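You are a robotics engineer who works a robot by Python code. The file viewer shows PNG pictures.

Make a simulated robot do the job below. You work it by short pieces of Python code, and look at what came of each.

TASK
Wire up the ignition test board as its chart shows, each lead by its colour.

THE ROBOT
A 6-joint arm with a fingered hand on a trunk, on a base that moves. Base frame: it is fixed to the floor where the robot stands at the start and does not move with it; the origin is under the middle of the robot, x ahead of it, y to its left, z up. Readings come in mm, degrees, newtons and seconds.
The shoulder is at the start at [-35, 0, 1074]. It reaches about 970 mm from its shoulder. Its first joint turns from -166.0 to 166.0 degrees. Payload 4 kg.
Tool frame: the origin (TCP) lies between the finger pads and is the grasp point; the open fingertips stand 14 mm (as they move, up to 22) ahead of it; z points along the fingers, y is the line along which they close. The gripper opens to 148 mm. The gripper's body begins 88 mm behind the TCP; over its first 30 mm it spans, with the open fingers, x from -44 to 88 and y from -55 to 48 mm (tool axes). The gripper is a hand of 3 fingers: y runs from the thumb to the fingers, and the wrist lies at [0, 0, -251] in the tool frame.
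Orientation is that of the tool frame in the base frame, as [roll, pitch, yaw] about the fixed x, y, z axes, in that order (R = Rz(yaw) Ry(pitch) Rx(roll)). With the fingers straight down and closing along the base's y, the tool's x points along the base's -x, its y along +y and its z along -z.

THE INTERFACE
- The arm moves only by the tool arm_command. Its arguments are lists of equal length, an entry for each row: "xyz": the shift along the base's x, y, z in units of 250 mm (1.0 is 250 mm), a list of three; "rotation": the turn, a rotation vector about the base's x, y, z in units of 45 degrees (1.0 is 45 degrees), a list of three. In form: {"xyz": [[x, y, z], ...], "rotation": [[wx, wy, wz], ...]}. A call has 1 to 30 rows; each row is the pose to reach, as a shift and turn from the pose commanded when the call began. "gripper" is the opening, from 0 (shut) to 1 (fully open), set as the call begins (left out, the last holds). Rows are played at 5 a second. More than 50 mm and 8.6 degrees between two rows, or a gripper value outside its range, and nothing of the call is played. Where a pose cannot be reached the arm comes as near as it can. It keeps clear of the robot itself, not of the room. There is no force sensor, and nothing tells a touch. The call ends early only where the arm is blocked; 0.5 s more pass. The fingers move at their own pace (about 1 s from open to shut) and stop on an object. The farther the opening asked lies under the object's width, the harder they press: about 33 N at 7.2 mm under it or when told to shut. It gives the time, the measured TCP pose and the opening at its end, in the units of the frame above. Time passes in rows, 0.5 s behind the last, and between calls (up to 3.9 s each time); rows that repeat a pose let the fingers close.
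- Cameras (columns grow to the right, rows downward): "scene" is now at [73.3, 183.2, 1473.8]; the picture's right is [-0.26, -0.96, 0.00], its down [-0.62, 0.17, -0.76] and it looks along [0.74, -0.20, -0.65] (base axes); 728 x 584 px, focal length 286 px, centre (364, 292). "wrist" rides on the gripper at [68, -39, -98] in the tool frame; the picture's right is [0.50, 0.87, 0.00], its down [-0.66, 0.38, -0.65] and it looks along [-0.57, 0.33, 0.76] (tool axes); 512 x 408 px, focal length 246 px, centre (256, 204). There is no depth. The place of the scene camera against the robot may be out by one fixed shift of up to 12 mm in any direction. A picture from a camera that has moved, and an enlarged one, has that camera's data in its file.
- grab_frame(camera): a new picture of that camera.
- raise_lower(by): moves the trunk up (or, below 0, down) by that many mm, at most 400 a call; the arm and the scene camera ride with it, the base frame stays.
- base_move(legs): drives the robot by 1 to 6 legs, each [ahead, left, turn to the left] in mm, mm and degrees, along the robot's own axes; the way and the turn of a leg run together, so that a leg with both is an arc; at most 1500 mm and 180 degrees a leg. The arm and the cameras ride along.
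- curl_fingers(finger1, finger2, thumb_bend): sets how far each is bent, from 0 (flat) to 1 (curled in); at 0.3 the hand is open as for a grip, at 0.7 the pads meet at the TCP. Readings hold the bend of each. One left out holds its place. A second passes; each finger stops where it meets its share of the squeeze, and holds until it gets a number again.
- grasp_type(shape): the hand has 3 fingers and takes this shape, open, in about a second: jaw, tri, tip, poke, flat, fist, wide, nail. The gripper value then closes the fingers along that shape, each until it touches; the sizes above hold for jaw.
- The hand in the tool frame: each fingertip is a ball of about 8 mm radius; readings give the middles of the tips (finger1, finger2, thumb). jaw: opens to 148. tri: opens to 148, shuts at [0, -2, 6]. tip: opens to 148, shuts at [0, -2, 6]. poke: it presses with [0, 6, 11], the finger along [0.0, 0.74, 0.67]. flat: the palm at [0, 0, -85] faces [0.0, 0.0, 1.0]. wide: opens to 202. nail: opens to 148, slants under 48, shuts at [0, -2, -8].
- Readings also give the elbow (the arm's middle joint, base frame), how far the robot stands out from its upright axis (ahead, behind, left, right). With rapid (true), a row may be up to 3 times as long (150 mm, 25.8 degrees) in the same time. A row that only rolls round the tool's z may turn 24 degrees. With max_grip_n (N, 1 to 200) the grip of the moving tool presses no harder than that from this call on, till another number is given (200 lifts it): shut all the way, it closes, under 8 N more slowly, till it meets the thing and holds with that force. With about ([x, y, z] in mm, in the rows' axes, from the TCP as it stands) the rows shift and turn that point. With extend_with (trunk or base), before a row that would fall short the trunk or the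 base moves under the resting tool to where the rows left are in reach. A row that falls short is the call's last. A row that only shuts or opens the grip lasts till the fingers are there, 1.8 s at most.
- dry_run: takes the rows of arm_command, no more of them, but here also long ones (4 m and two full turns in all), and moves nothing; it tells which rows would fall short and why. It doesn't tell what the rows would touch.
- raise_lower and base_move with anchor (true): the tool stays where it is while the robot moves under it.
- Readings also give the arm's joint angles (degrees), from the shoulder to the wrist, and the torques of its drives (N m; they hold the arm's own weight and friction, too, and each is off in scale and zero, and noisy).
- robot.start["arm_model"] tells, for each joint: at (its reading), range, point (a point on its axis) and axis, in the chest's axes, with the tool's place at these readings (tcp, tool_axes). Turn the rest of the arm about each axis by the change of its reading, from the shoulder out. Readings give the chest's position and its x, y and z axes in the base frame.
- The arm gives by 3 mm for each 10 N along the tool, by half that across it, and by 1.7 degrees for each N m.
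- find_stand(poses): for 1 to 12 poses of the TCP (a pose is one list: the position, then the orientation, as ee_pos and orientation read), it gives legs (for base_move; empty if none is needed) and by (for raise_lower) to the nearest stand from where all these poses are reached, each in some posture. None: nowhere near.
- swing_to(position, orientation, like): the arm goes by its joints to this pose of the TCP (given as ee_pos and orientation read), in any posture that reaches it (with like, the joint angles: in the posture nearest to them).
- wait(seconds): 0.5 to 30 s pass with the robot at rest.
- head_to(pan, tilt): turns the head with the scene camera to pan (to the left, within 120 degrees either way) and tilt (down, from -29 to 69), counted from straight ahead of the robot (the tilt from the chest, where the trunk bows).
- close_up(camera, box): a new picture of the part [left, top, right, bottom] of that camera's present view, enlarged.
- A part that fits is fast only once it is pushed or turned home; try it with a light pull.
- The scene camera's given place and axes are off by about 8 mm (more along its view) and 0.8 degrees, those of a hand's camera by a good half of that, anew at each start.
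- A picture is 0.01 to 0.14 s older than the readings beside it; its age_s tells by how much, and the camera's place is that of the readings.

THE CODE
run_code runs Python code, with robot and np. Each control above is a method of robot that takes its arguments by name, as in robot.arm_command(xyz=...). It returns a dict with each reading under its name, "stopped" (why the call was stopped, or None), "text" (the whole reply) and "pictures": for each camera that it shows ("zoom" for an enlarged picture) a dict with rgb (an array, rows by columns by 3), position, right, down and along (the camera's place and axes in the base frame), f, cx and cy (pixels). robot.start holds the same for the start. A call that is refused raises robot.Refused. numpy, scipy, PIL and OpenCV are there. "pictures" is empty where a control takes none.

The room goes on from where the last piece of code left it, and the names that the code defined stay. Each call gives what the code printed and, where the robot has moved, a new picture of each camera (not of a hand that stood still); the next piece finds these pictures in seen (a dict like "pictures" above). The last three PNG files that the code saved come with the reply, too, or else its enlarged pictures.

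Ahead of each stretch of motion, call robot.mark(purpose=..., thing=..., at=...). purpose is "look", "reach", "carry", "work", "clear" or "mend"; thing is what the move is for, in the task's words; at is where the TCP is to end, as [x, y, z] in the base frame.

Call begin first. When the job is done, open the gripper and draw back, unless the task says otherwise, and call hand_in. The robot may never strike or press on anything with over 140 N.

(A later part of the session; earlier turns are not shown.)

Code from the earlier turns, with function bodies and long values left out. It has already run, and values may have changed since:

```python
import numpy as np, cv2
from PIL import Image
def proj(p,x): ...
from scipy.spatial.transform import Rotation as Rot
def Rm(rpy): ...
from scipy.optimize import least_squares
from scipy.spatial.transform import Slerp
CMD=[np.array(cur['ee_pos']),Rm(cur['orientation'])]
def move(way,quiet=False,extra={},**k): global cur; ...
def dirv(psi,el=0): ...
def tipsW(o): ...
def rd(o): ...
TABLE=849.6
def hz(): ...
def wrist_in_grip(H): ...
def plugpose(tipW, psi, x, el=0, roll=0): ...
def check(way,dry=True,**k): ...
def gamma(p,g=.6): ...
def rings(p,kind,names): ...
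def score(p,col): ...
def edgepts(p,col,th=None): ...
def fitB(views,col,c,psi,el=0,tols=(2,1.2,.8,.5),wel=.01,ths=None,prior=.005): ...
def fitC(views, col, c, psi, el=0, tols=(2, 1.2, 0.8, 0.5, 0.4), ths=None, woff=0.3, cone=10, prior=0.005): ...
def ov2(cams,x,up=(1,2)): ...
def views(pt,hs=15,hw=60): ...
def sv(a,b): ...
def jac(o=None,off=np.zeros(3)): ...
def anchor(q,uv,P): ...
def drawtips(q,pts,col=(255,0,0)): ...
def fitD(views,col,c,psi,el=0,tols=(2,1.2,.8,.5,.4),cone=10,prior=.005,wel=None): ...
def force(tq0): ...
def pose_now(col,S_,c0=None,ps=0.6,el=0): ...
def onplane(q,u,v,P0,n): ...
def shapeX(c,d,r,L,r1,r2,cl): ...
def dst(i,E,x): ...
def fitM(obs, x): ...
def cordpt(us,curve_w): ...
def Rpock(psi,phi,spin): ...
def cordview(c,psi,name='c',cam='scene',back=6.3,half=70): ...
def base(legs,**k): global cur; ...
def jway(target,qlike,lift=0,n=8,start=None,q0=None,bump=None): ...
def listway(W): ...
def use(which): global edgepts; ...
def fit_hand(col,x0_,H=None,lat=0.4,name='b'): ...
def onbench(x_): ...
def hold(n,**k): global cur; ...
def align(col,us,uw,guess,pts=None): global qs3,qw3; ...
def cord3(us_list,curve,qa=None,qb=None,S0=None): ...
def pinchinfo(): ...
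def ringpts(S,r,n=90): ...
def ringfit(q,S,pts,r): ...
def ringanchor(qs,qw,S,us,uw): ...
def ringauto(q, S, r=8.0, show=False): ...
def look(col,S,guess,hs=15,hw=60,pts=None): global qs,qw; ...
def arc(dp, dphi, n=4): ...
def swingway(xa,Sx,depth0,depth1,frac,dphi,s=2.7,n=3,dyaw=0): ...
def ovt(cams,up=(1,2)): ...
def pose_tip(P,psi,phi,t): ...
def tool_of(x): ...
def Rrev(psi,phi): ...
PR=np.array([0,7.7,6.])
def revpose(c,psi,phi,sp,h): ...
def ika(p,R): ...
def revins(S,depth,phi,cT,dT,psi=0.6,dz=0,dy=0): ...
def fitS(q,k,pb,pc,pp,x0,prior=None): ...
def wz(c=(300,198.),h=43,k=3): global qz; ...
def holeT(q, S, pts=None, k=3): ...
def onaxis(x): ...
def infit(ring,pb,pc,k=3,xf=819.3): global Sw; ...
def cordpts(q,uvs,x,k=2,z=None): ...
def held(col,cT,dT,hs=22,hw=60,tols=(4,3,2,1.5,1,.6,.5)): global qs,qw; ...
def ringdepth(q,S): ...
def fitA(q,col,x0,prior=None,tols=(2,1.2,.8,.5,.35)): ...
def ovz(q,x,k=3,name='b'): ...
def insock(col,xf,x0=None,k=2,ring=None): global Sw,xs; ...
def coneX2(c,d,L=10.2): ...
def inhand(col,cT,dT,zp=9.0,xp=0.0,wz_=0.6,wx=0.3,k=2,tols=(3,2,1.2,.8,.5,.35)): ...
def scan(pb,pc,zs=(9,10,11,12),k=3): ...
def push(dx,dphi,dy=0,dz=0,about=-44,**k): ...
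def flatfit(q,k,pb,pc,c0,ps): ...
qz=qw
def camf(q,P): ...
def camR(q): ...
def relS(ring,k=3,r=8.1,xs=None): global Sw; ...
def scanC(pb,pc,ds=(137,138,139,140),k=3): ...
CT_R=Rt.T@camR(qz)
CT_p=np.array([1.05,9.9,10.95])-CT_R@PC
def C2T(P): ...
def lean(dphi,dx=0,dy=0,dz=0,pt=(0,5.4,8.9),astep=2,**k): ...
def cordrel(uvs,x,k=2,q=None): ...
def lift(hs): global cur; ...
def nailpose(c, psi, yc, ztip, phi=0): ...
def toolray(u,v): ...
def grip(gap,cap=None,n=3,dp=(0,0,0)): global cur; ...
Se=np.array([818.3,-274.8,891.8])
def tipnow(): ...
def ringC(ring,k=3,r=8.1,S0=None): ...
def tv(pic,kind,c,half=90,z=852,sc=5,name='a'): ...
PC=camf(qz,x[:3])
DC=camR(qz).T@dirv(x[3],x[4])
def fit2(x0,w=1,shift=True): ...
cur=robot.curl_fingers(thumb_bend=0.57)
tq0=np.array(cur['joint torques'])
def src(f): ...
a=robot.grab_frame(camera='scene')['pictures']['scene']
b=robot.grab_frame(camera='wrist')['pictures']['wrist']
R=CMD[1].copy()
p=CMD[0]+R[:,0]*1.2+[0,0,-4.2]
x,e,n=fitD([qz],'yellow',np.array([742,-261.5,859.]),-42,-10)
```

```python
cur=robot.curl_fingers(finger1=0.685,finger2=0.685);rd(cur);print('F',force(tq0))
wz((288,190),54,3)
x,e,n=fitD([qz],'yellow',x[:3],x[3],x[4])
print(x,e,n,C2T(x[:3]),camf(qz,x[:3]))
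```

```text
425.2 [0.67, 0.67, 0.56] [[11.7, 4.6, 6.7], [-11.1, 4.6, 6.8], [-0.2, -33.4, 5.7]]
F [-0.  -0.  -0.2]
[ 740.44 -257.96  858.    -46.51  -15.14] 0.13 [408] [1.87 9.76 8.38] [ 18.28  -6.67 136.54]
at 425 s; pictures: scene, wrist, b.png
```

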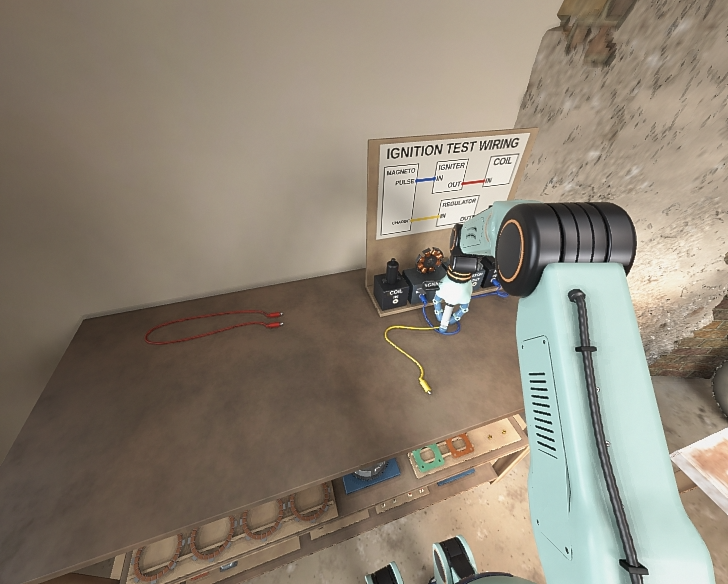

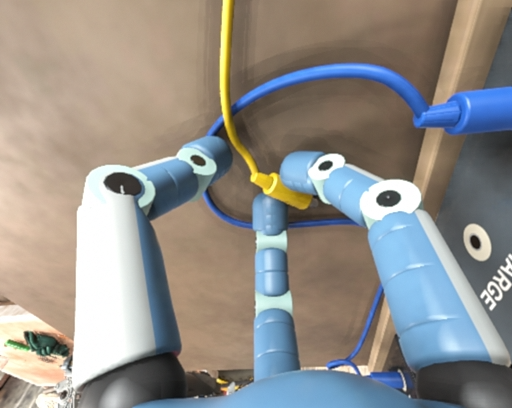

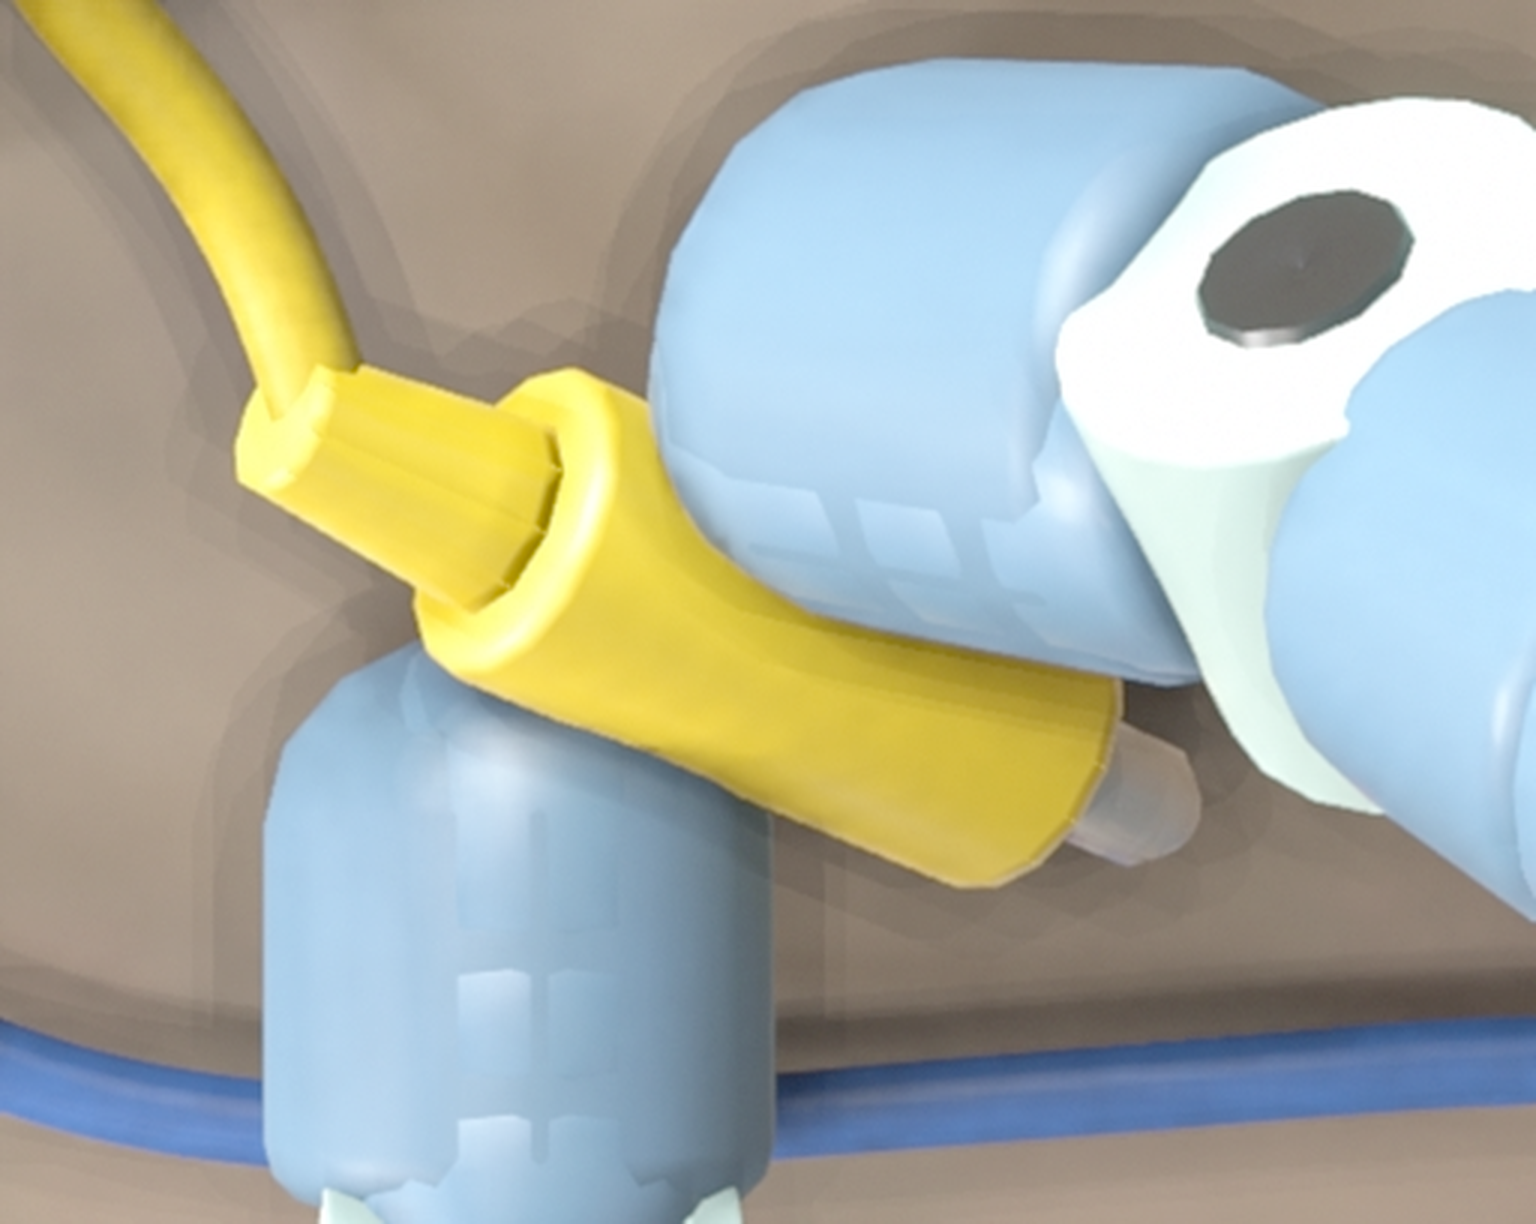

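```python
robot.mark(purpose='carry',thing='yellow lead, first plug to MAGNETO CHARGE',at=[785.,-275.,900.])
lift((1.5,3,5,8,14,20))
wz((288,190),54,3)
x,e,n=fitD([qz],'yellow',x[:3]+[0,0,20],x[3],x[4])
print(x,e,n,C2T(x[:3]),camf(qz,x[:3]))
```

```text
426.7 [0.67, 0.67, 0.56] [[12.5, 6.0, 7.5], [-11.8, 5.2, 6.1], [-0.2, -33.4, 5.7]]
[733.8, -253.3, 887.2] F [ 0.2 -0.4 -0.5]
[[ 746.32 -247.56   29.93]
 [ 729.87 -265.47   31.27]
 [ 708.25 -231.49   33.13]]
[ 739.58 -259.6   878.35  -44.97   -9.27] 0.08 [446] [ 0.81 10.28  8.79] [ 18.19  -6.04 137.62]
at 427 s; pictures: scene, wrist, b.png
```

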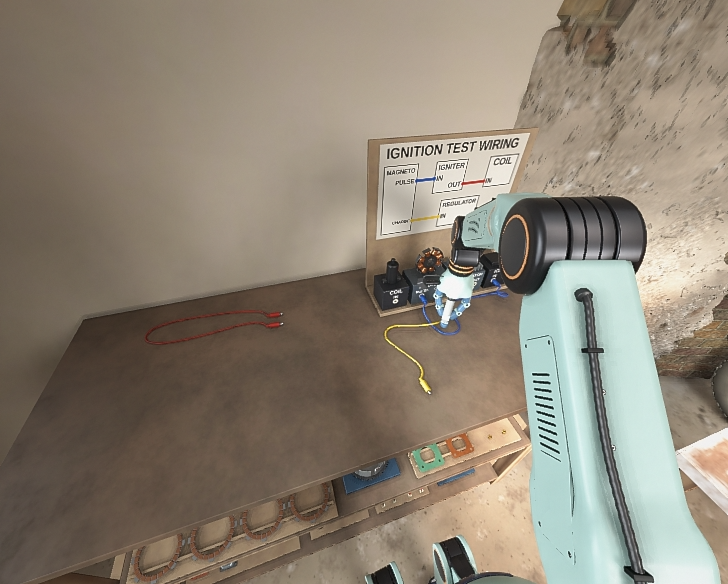

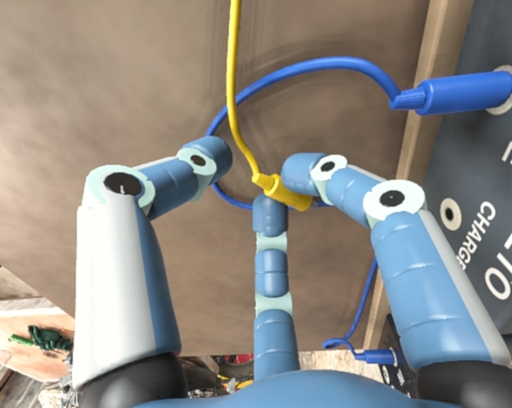

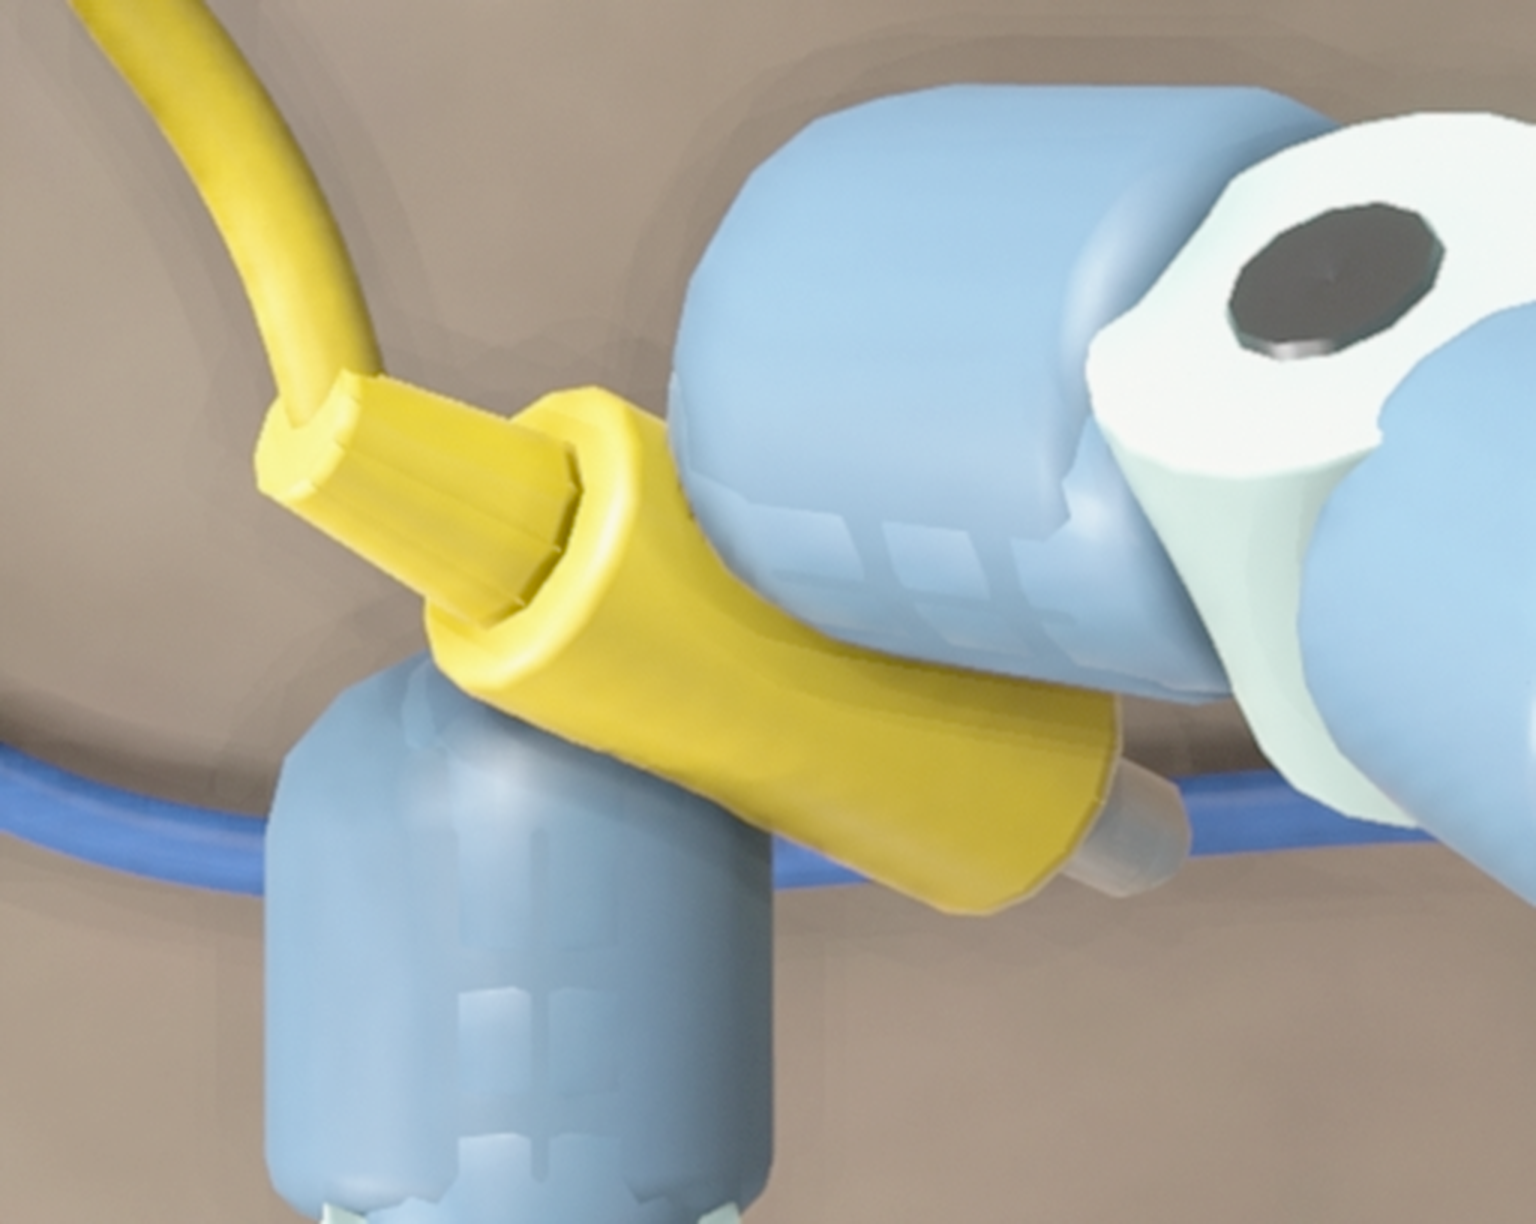

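```python
x0=x.copy();Sw=Se.copy()
pb=[(426,625),(434,660),(470,688),(560,730),(660,782),(772,833),(860,877),(940,908),(975,914),(1005,908),(1055,878),(1120,745),(1118,705),(520,414),(555,393),(595,388),(630,402),(660,418)]
pc=[(345,372),(400,383),(450,399),(500,416),(256,455),(259,486),(276,501),(330,536),(415,589)]
res=scanC(pb,pc)
Rt=Rm(cur['orientation'])
for r_ in res:
    dC=camR(qz).T@dirv(r_[3],r_[4]);dT_=CT_R@dC;print(dT_,'yaw',np.degrees(np.arctan2(dT_[0],dT_[1])),'pitch down',np.degrees(np.arcsin(dT_[2])))
```

```text
None [-45.95 -10.55] 0.138 cam [ 18.11  -5.79 136.01] tool [1.51 9.78 7.41] cone end [  3.52 -13.08   3.98] tip-S [-63.43   0.34 -16.12]
137 [-45.28  -9.3 ] 0.138 cam [ 18.21  -5.83 136.98] tool [ 1.04 10.16  8.17] cone end [  2.79 -12.78   5.25] tip-S [-63.22  -0.12 -16.41]
138 [-44.63  -8.1 ] 0.148 cam [ 18.32  -5.87 137.95] tool [ 0.58 10.56  8.93] cone end [  2.07 -12.47   6.49] tip-S [-63.03  -0.59 -16.73]
139 [-43.8   -6.61] 0.162 cam [ 18.41  -5.91 138.92] tool [ 0.11 10.94  9.7 ] cone end [  1.27 -12.15   7.86] tip-S [-62.79  -1.   -16.94]
140 [-43.    -5.13] 0.182 cam [ 18.51  -5.96 139.89] tool [-0.36 11.33 10.46] cone end [  0.48 -11.82   9.21] tip-S [-62.56  -1.4  -17.15]
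[-0.09  0.99  0.15] yaw -5.033089449333147 pitch down 8.490703214670338
[-0.08  0.99  0.13] yaw -4.356620563589614 pitch down 7.2361516717071455
[-0.06  0.99  0.11] yaw -3.708097341938023 pitch down 6.041851445318639
[-0.05  1.    0.08] yaw -2.880763447924825 pitch down 4.551152619027854
[-0.04  1.    0.05] yaw -2.0775239337873455 pitch down 3.079561975331975
at 427 s; pictures: none, as the robot has not moved
```

```python
r_=res[2];PC=camf(qz,r_[:3]);DC=camR(qz).T@dirv(r_[3],r_[4])
cT=CT_p+CT_R@PC;dT=CT_R@DC
def alignpose(S,depth,cT,dT,el=0,hd=0.6,dy=0,dz=0):
    f=lambda v:Rrev(v[0],v[1])@dT-dirv(hd,el)
    v=least_squares(f,[0,5.]).x;R=Rrev(*v)
    return S+depth*dirv(0.6)+[0,dy,dz]-R@(cT+22.2*dT),R,v
p,R,v=alignpose(Se,-9,cT,dT);print(p,v)
pm=(CMD[0]+p)/2+[-6,0,5];Rmid=Slerp([0,1],Rot.from_matrix([CMD[1],R]))(.65).as_matrix()
qs_=check([(pm,Rmid),(p,R)],step=12,astep=5)
robot.mark(purpose='carry',thing='yellow lead, first plug to MAGNETO CHARGE',at=[float(a) for a in p])
o=move([(pm,Rmid),(p,R)],step=10,astep=4.5)
tq0=np.array(cur['joint torques'])
wz((300,196),54,3)
c_,d2,t_=tipnow();print('tip',t_,'d',d2)
```

```text
[ 775.74 -276.56  899.56] [4.29 6.05]
11 rows; first 11 : every row is in reach
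q min [ 22.  38.  70.   5.  54. -31.   0.] max [23. 41. 77.  8. 58. 15.  0.] end [ 23.  41.  70.   8.  55. -31.   0.] maxstep 5.1672278473096664
t 429.4 pos [776.4, -275.7, 900.9] err [0.66 0.86 1.34] aerr [ 0.02 -0.24  0.01] 
 q [23.1, 40.5, 0.0, 70.3, 8.0, 54.9, -30.9] tips [[12.5, 6.0, 7.5], [-11.8, 5.2, 6.1], [-0.2, -33.4, 5.7]] [0.67, 0.67, 0.56] base [200.5, -43.6, 0.4] chest [136.3, -42.3, 1080.3]
tip [ 809.73 -274.71  893.47] d [1.   0.01 0.01]
at 429 s; pictures: scene, wrist, b.png
```

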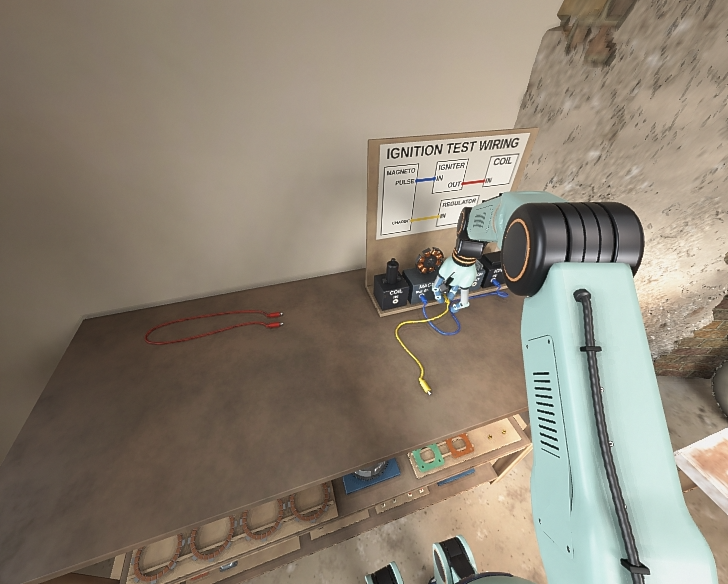

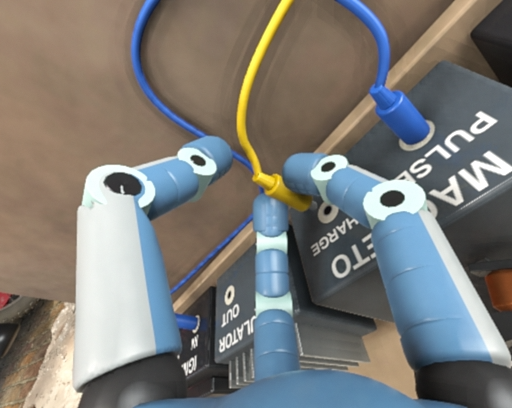

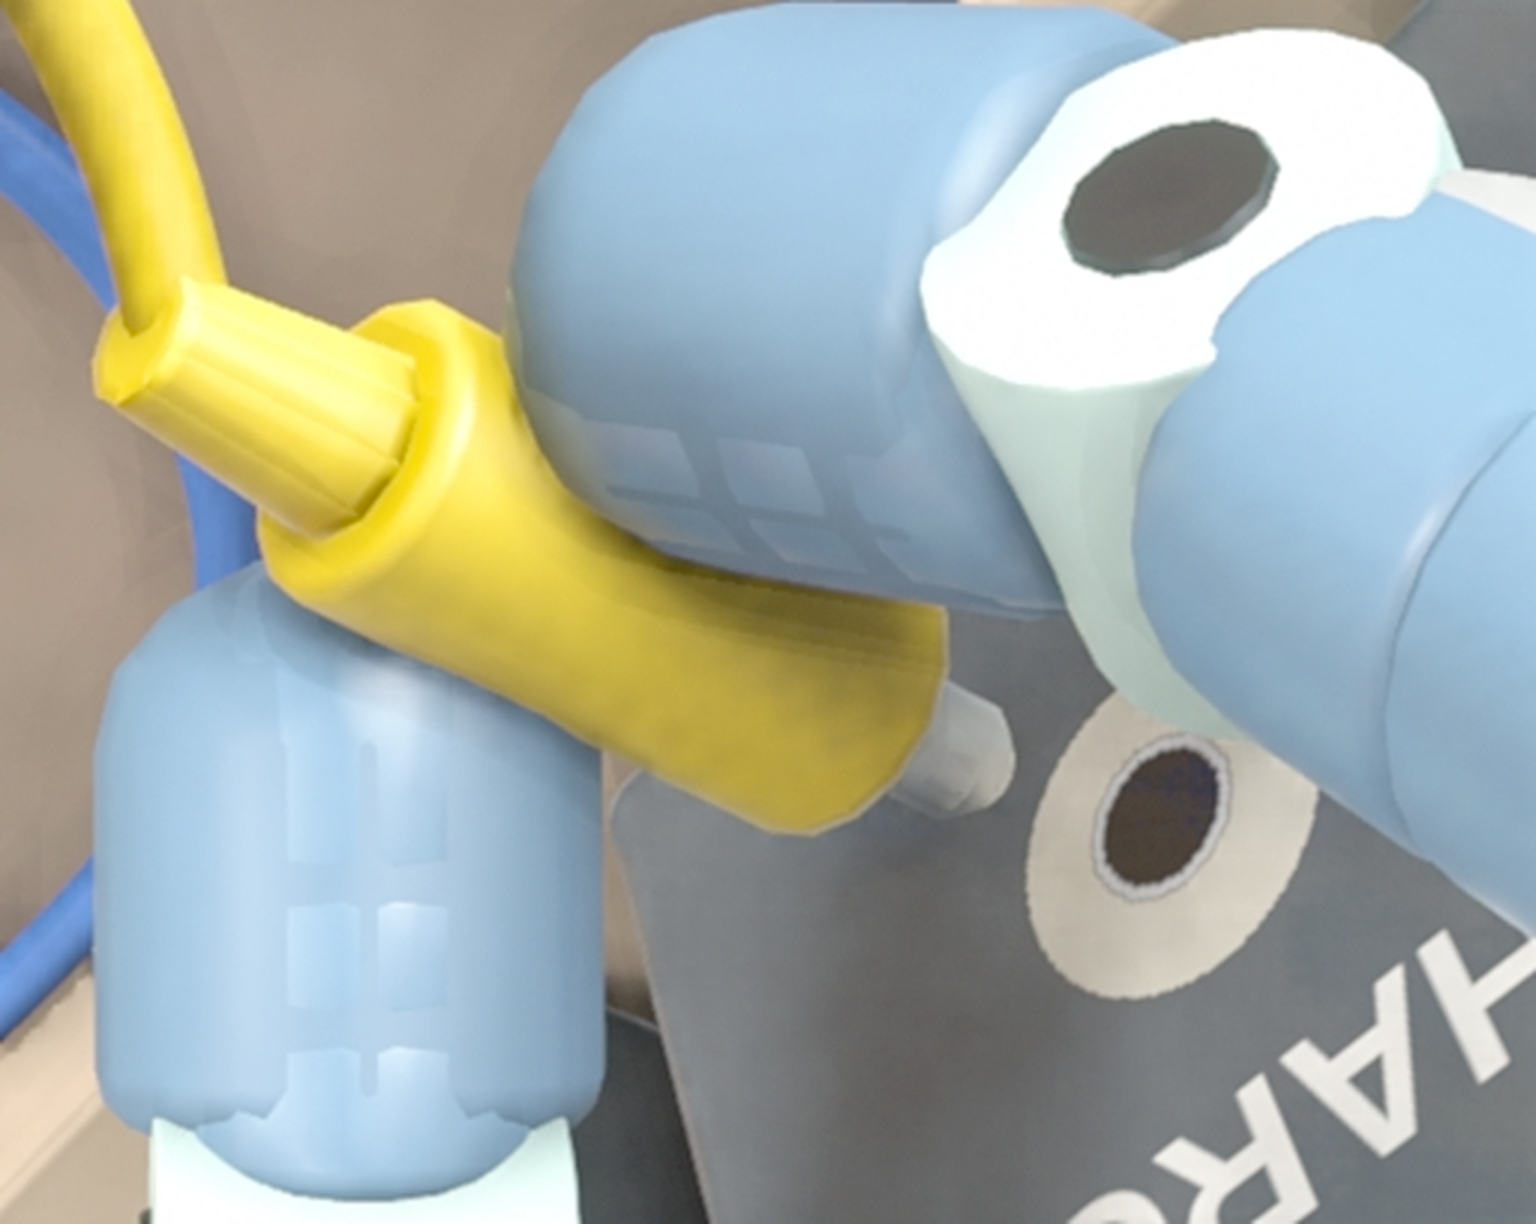

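```python
x0=np.r_[c_,0.6,0]
pb=[(258,530),(268,572),(300,603),(400,650),(500,698),(600,747),(700,796),(775,828),(810,834),(845,822),(885,795),(947,660),(945,612),(355,327),(395,304),(430,299),(465,314),(497,332)]; pc=[(183,278),(240,292),(300,310),(345,328),(94,362),(98,393),(115,408),(170,447),(250,502)]
ring=[(1113,695),(1075,738),(1045,795),(1028,860),(1033,925),(1065,978),(1120,998),(1180,988),(1240,945),(1285,885),(1310,830),(1316,790)]
Sf,S1=ringC(ring,S0=np.array([818.5,-273.6,892.7]))
Sw=S1
res=scanC(pb,pc)
```

```text
ring free [ 819.24 -274.03  892.17] 0.28 cam [ 44.61   4.21 152.59] | on old depth [ 818.57 -273.65  892.8 ] cam [ 44.34   4.16 151.64]
None [-2.15 -2.94] 0.114 cam [ 18.13  -5.72 135.38] tool [1.83 9.62 6.89] cone end [  4.44 -13.13   3.15] tip-S [-10.13  -0.98   1.35]
137 [-1.15 -0.99] 0.122 cam [ 18.3   -5.79 136.96] tool [ 1.07 10.25  8.13] cone end [  3.28 -12.66   5.17] tip-S [-9.27 -1.29  0.94]
138 [-0.38  0.43] 0.136 cam [ 18.4   -5.83 137.94] tool [ 0.6  10.64  8.9 ] cone end [  2.5  -12.36   6.51] tip-S [-8.76 -1.43  0.76]
139 [0.26 1.66] 0.155 cam [ 18.51  -5.87 138.91] tool [ 0.13 11.03  9.66] cone end [  1.78 -12.03   7.76] tip-S [-8.26 -1.61  0.53]
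140 [1.02 3.11] 0.179 cam [ 18.6   -5.91 139.88] tool [-0.33 11.42 10.42] cone end [  1.   -11.7    9.11] tip-S [-7.78 -1.74  0.37]
at 429 s; pictures: none, as the robot has not moved
```

```python
r_=res[2];PC=camf(qz,r_[:3]);DC=camR(qz).T@dirv(r_[3],r_[4])
robot.mark(purpose='work',thing='push yellow plug into MAGNETO CHARGE',at=[float(a) for a in CMD[0]+[18,1.3,-1]])
o=move([(CMD[0]+[6,1.3,-1.0],CMD[1])],step=2.5)
print('F',force(tq0));wz((300,196),54,3)
c_,d2,t_=tipnow();print('tip',t_,'d',d2,'tip-S',t_-Sw)
```

```text
t 430.6 pos [781.7, -276.2, 898.5] err [-0.04 -0.94 -0.06] aerr [ 0.02 -0.24 -0.09] 
 q [22.8, 41.5, 0.0, 68.7, 7.8, 55.5, -30.4] tips [[12.5, 6.0, 7.5], [-11.8, 5.2, 6.1], [-0.2, -33.4, 5.7]] [0.67, 0.67, 0.56] base [200.5, -43.6, 0.4] chest [136.2, -42.2, 1080.3]
F [ 0.4  0.3 -0.3]
tip [ 815.29 -273.62  892.18] d [ 1.   -0.01  0.01] tip-S [-3.28  0.02 -0.61]
at 431 s; pictures: scene, wrist, b.png
```

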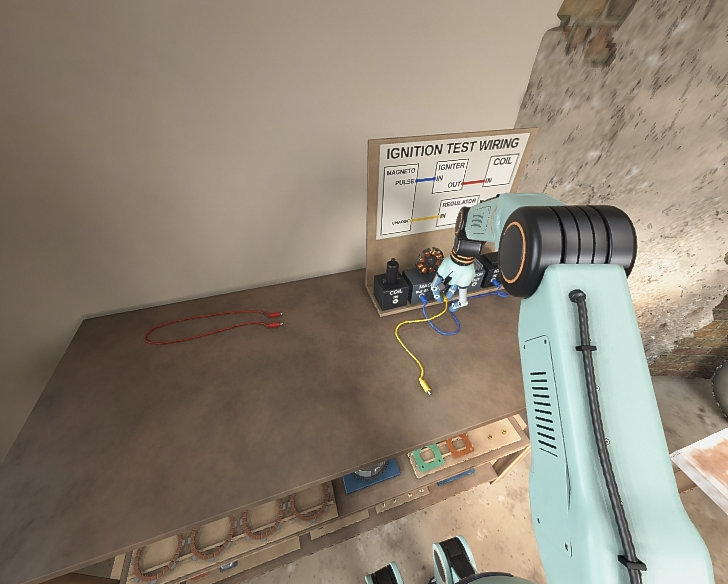

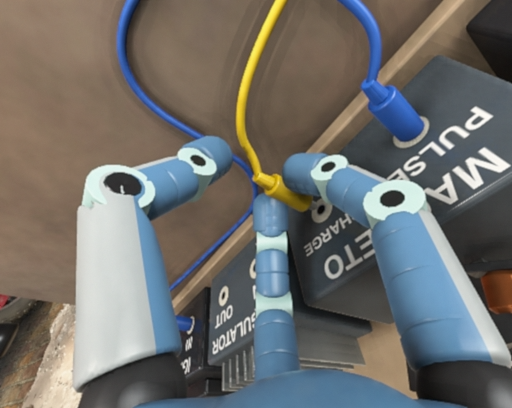

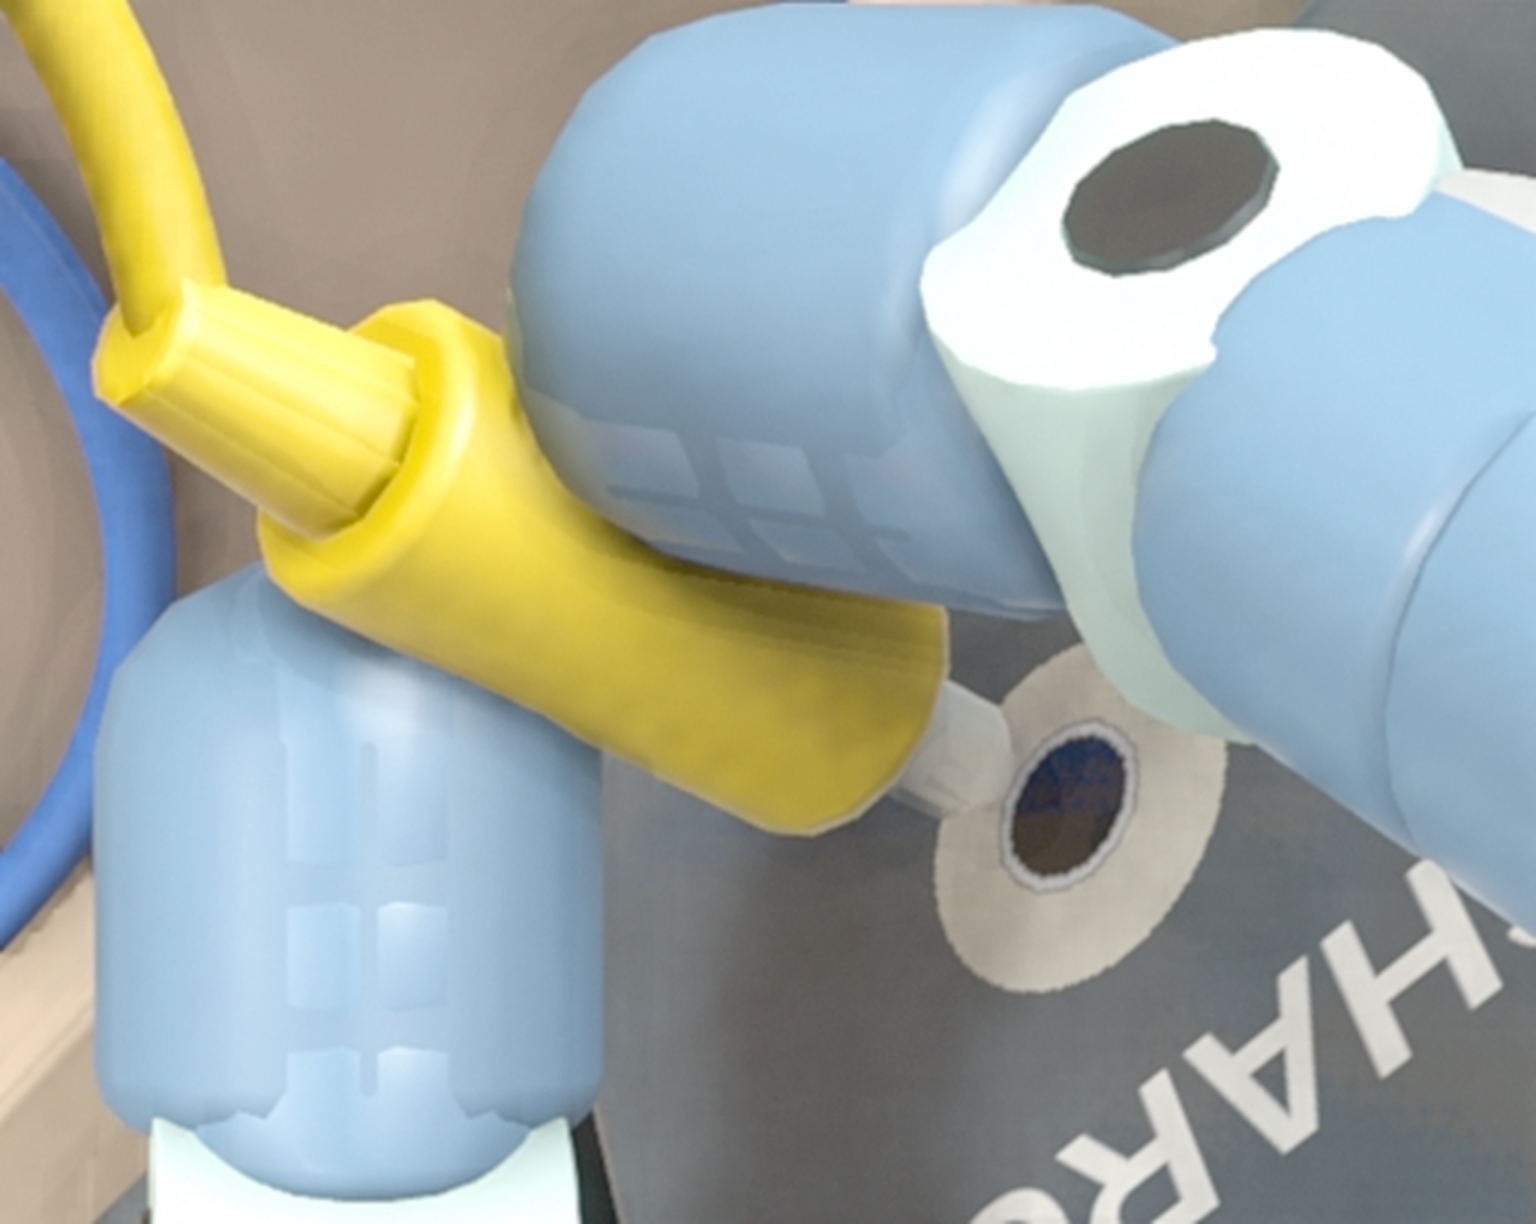

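```python
ring=[(1080,646),(1040,666),(1005,700),(940,825),(935,880),(950,940),(990,982),(1035,993),(1090,980),(1150,935),(1195,870),(1220,805),(1227,750)]
Sf,S1=ringC(ring,S0=Sw)
print('tip-S old depth',t_-S1,'free',t_-Sf)
Sw=S1
for s in (0,3,5): print(s,proj(qz,t_+s*dirv(.6))*3)
print(proj(qz,Sw)*3)
```

```text
ring free [ 818.69 -273.06  892.72] 0.31 cam [ 39.59   3.65 148.75] | on old depth [ 818.76 -273.14  892.69] cam [ 39.6    3.7  148.85]
tip-S old depth [-3.46 -0.49 -0.5 ] free [-3.4  -0.56 -0.54]
0 [1005.58  782.84]
3 [1055.78  807.15]
5 [1088.75  823.11]
[1074.28  812.81]
at 431 s; pictures: none, as the robot has not moved
```

```python
o=move([(CMD[0]+[5,0.3,0.3],CMD[1])],step=1.8)
print('F',force(tq0));wz((300,196),54,3)
c_,d2,t_=tipnow();print('tip',t_,'d',d2,'tip-S',t_-Sw)
```

```text
t 431.5 pos [786.7, -275.2, 899.9] err [-0.04 -0.24  1.04] aerr [ 0.02 -0.24 -0.09] 
 q [22.6, 42.2, 0.0, 67.2, 7.7, 56.2, -30.1] tips [[12.5, 6.0, 7.5], [-11.8, 5.2, 6.1], [-0.2, -33.4, 5.7]] [0.67, 0.67, 0.56] base [200.5, -43.6, 0.4] chest [136.2, -42.2, 1080.3]
F [ 0.6 -0.1 -0.1]
tip [ 819.   -274.7   891.79] d [ 1.   -0.01  0.01] tip-S [ 0.24 -1.56 -0.9 ]
at 432 s; pictures: scene, wrist, b.png
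```

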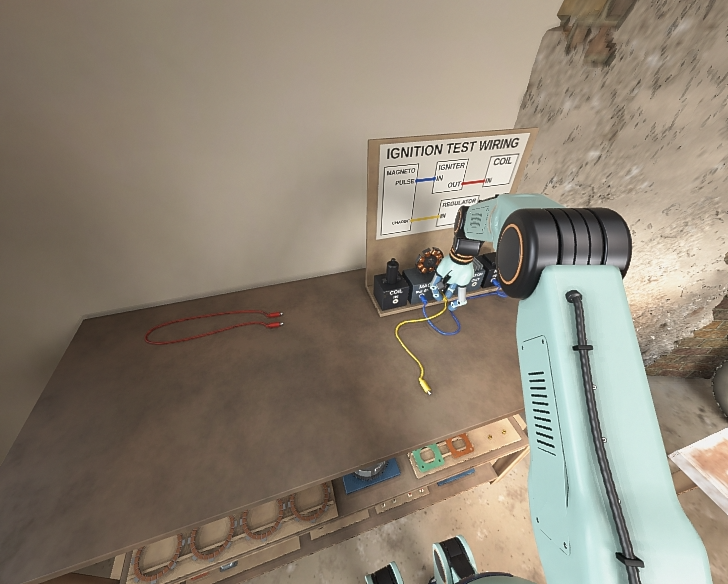

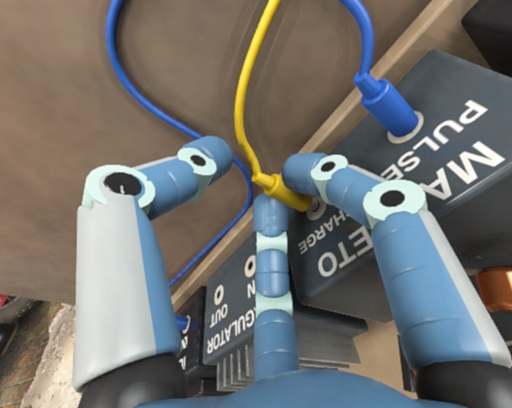

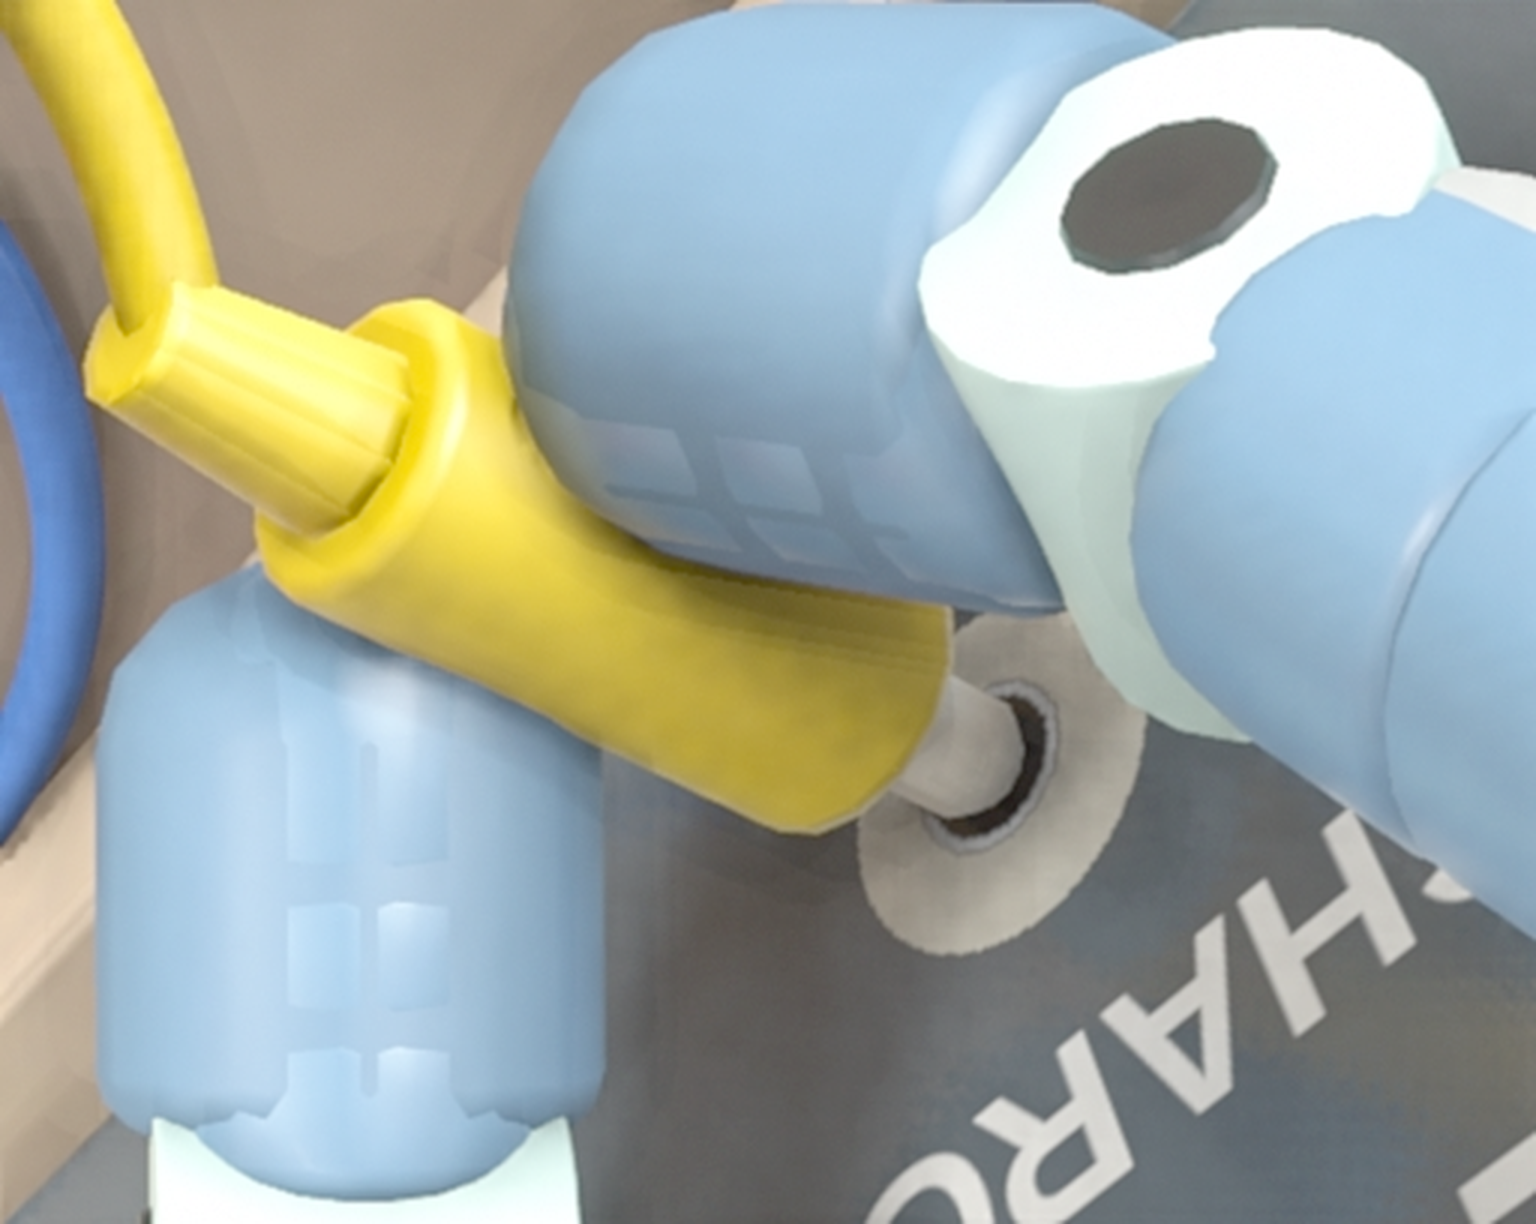

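```python
o=move([(CMD[0]+[3,0,0],CMD[1])],step=1.2)
print('F',force(tq0));wz((300,196),54,3)
```

```text
t 432.4 pos [788.7, -275.1, 900.1] err [-1.04 -0.14  1.24] aerr [ 0.01 -0.15 -0.09] 
 q [22.5, 42.6, 0.0, 66.3, 7.6, 56.7, -29.9] tips [[12.2, 5.0, 6.1], [-11.8, 4.5, 6.2], [-0.2, -33.4, 5.7]] [0.67, 0.68, 0.56] base [200.5, -43.6, 0.4] chest [136.0, -42.2, 1080.3]
F [ 2.3 -0.   0.3]
at 432 s; pictures: scene, wrist, b.png
```

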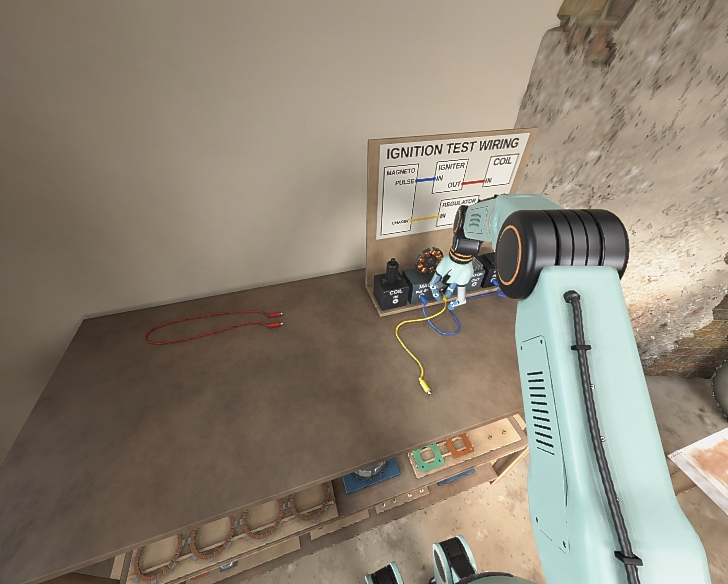

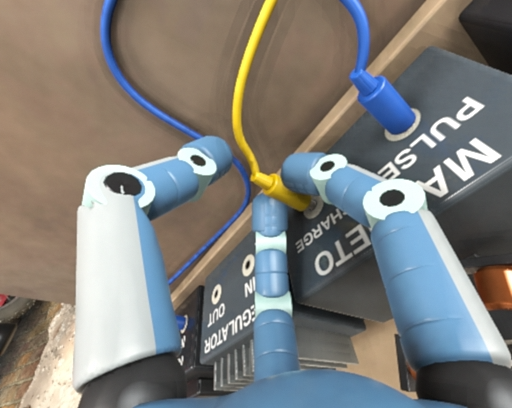

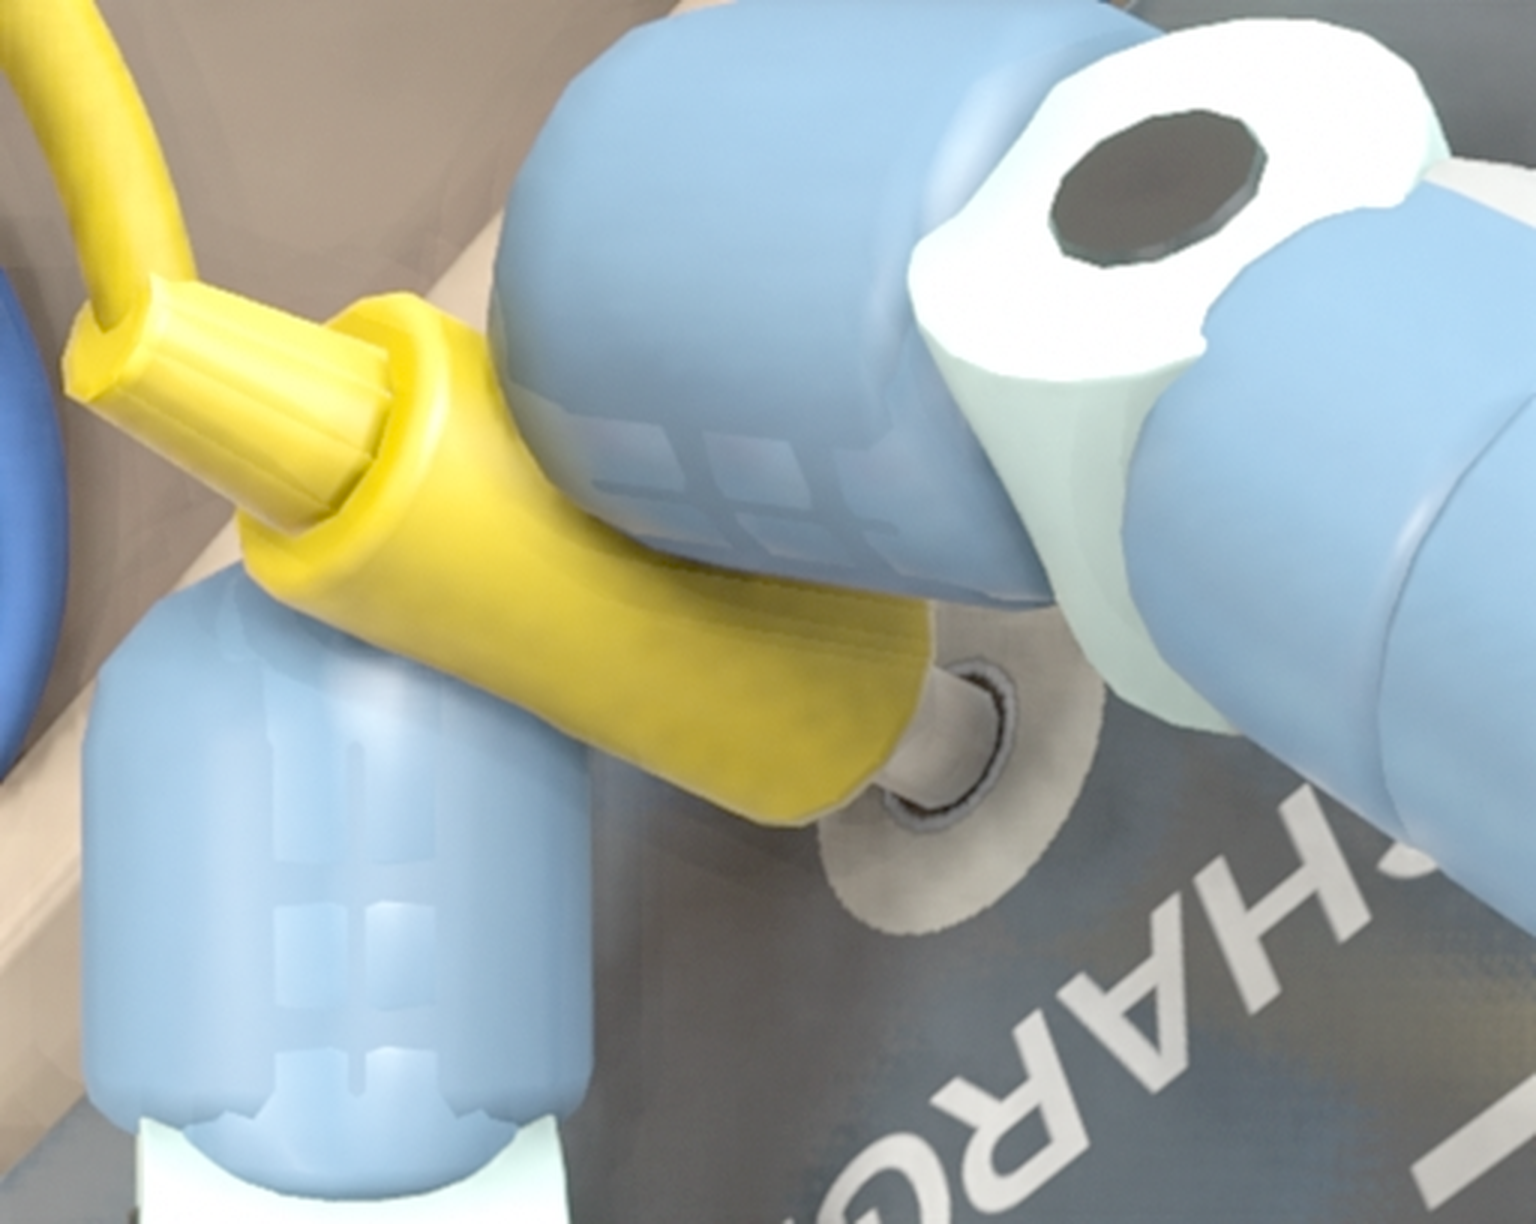

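```python
cur=robot.curl_fingers(thumb_bend=0.635);rd(cur)
print('F',force(tq0));wz((288,196),54,3)
```

```text
433.3 [0.67, 0.67, 0.63] [[11.4, 7.3, 6.1], [-12.3, 6.8, 6.1], [0.2, -21.7, 5.8]]
F [3.6 0.9 1. ]
at 433 s; pictures: scene, wrist, b.png
```

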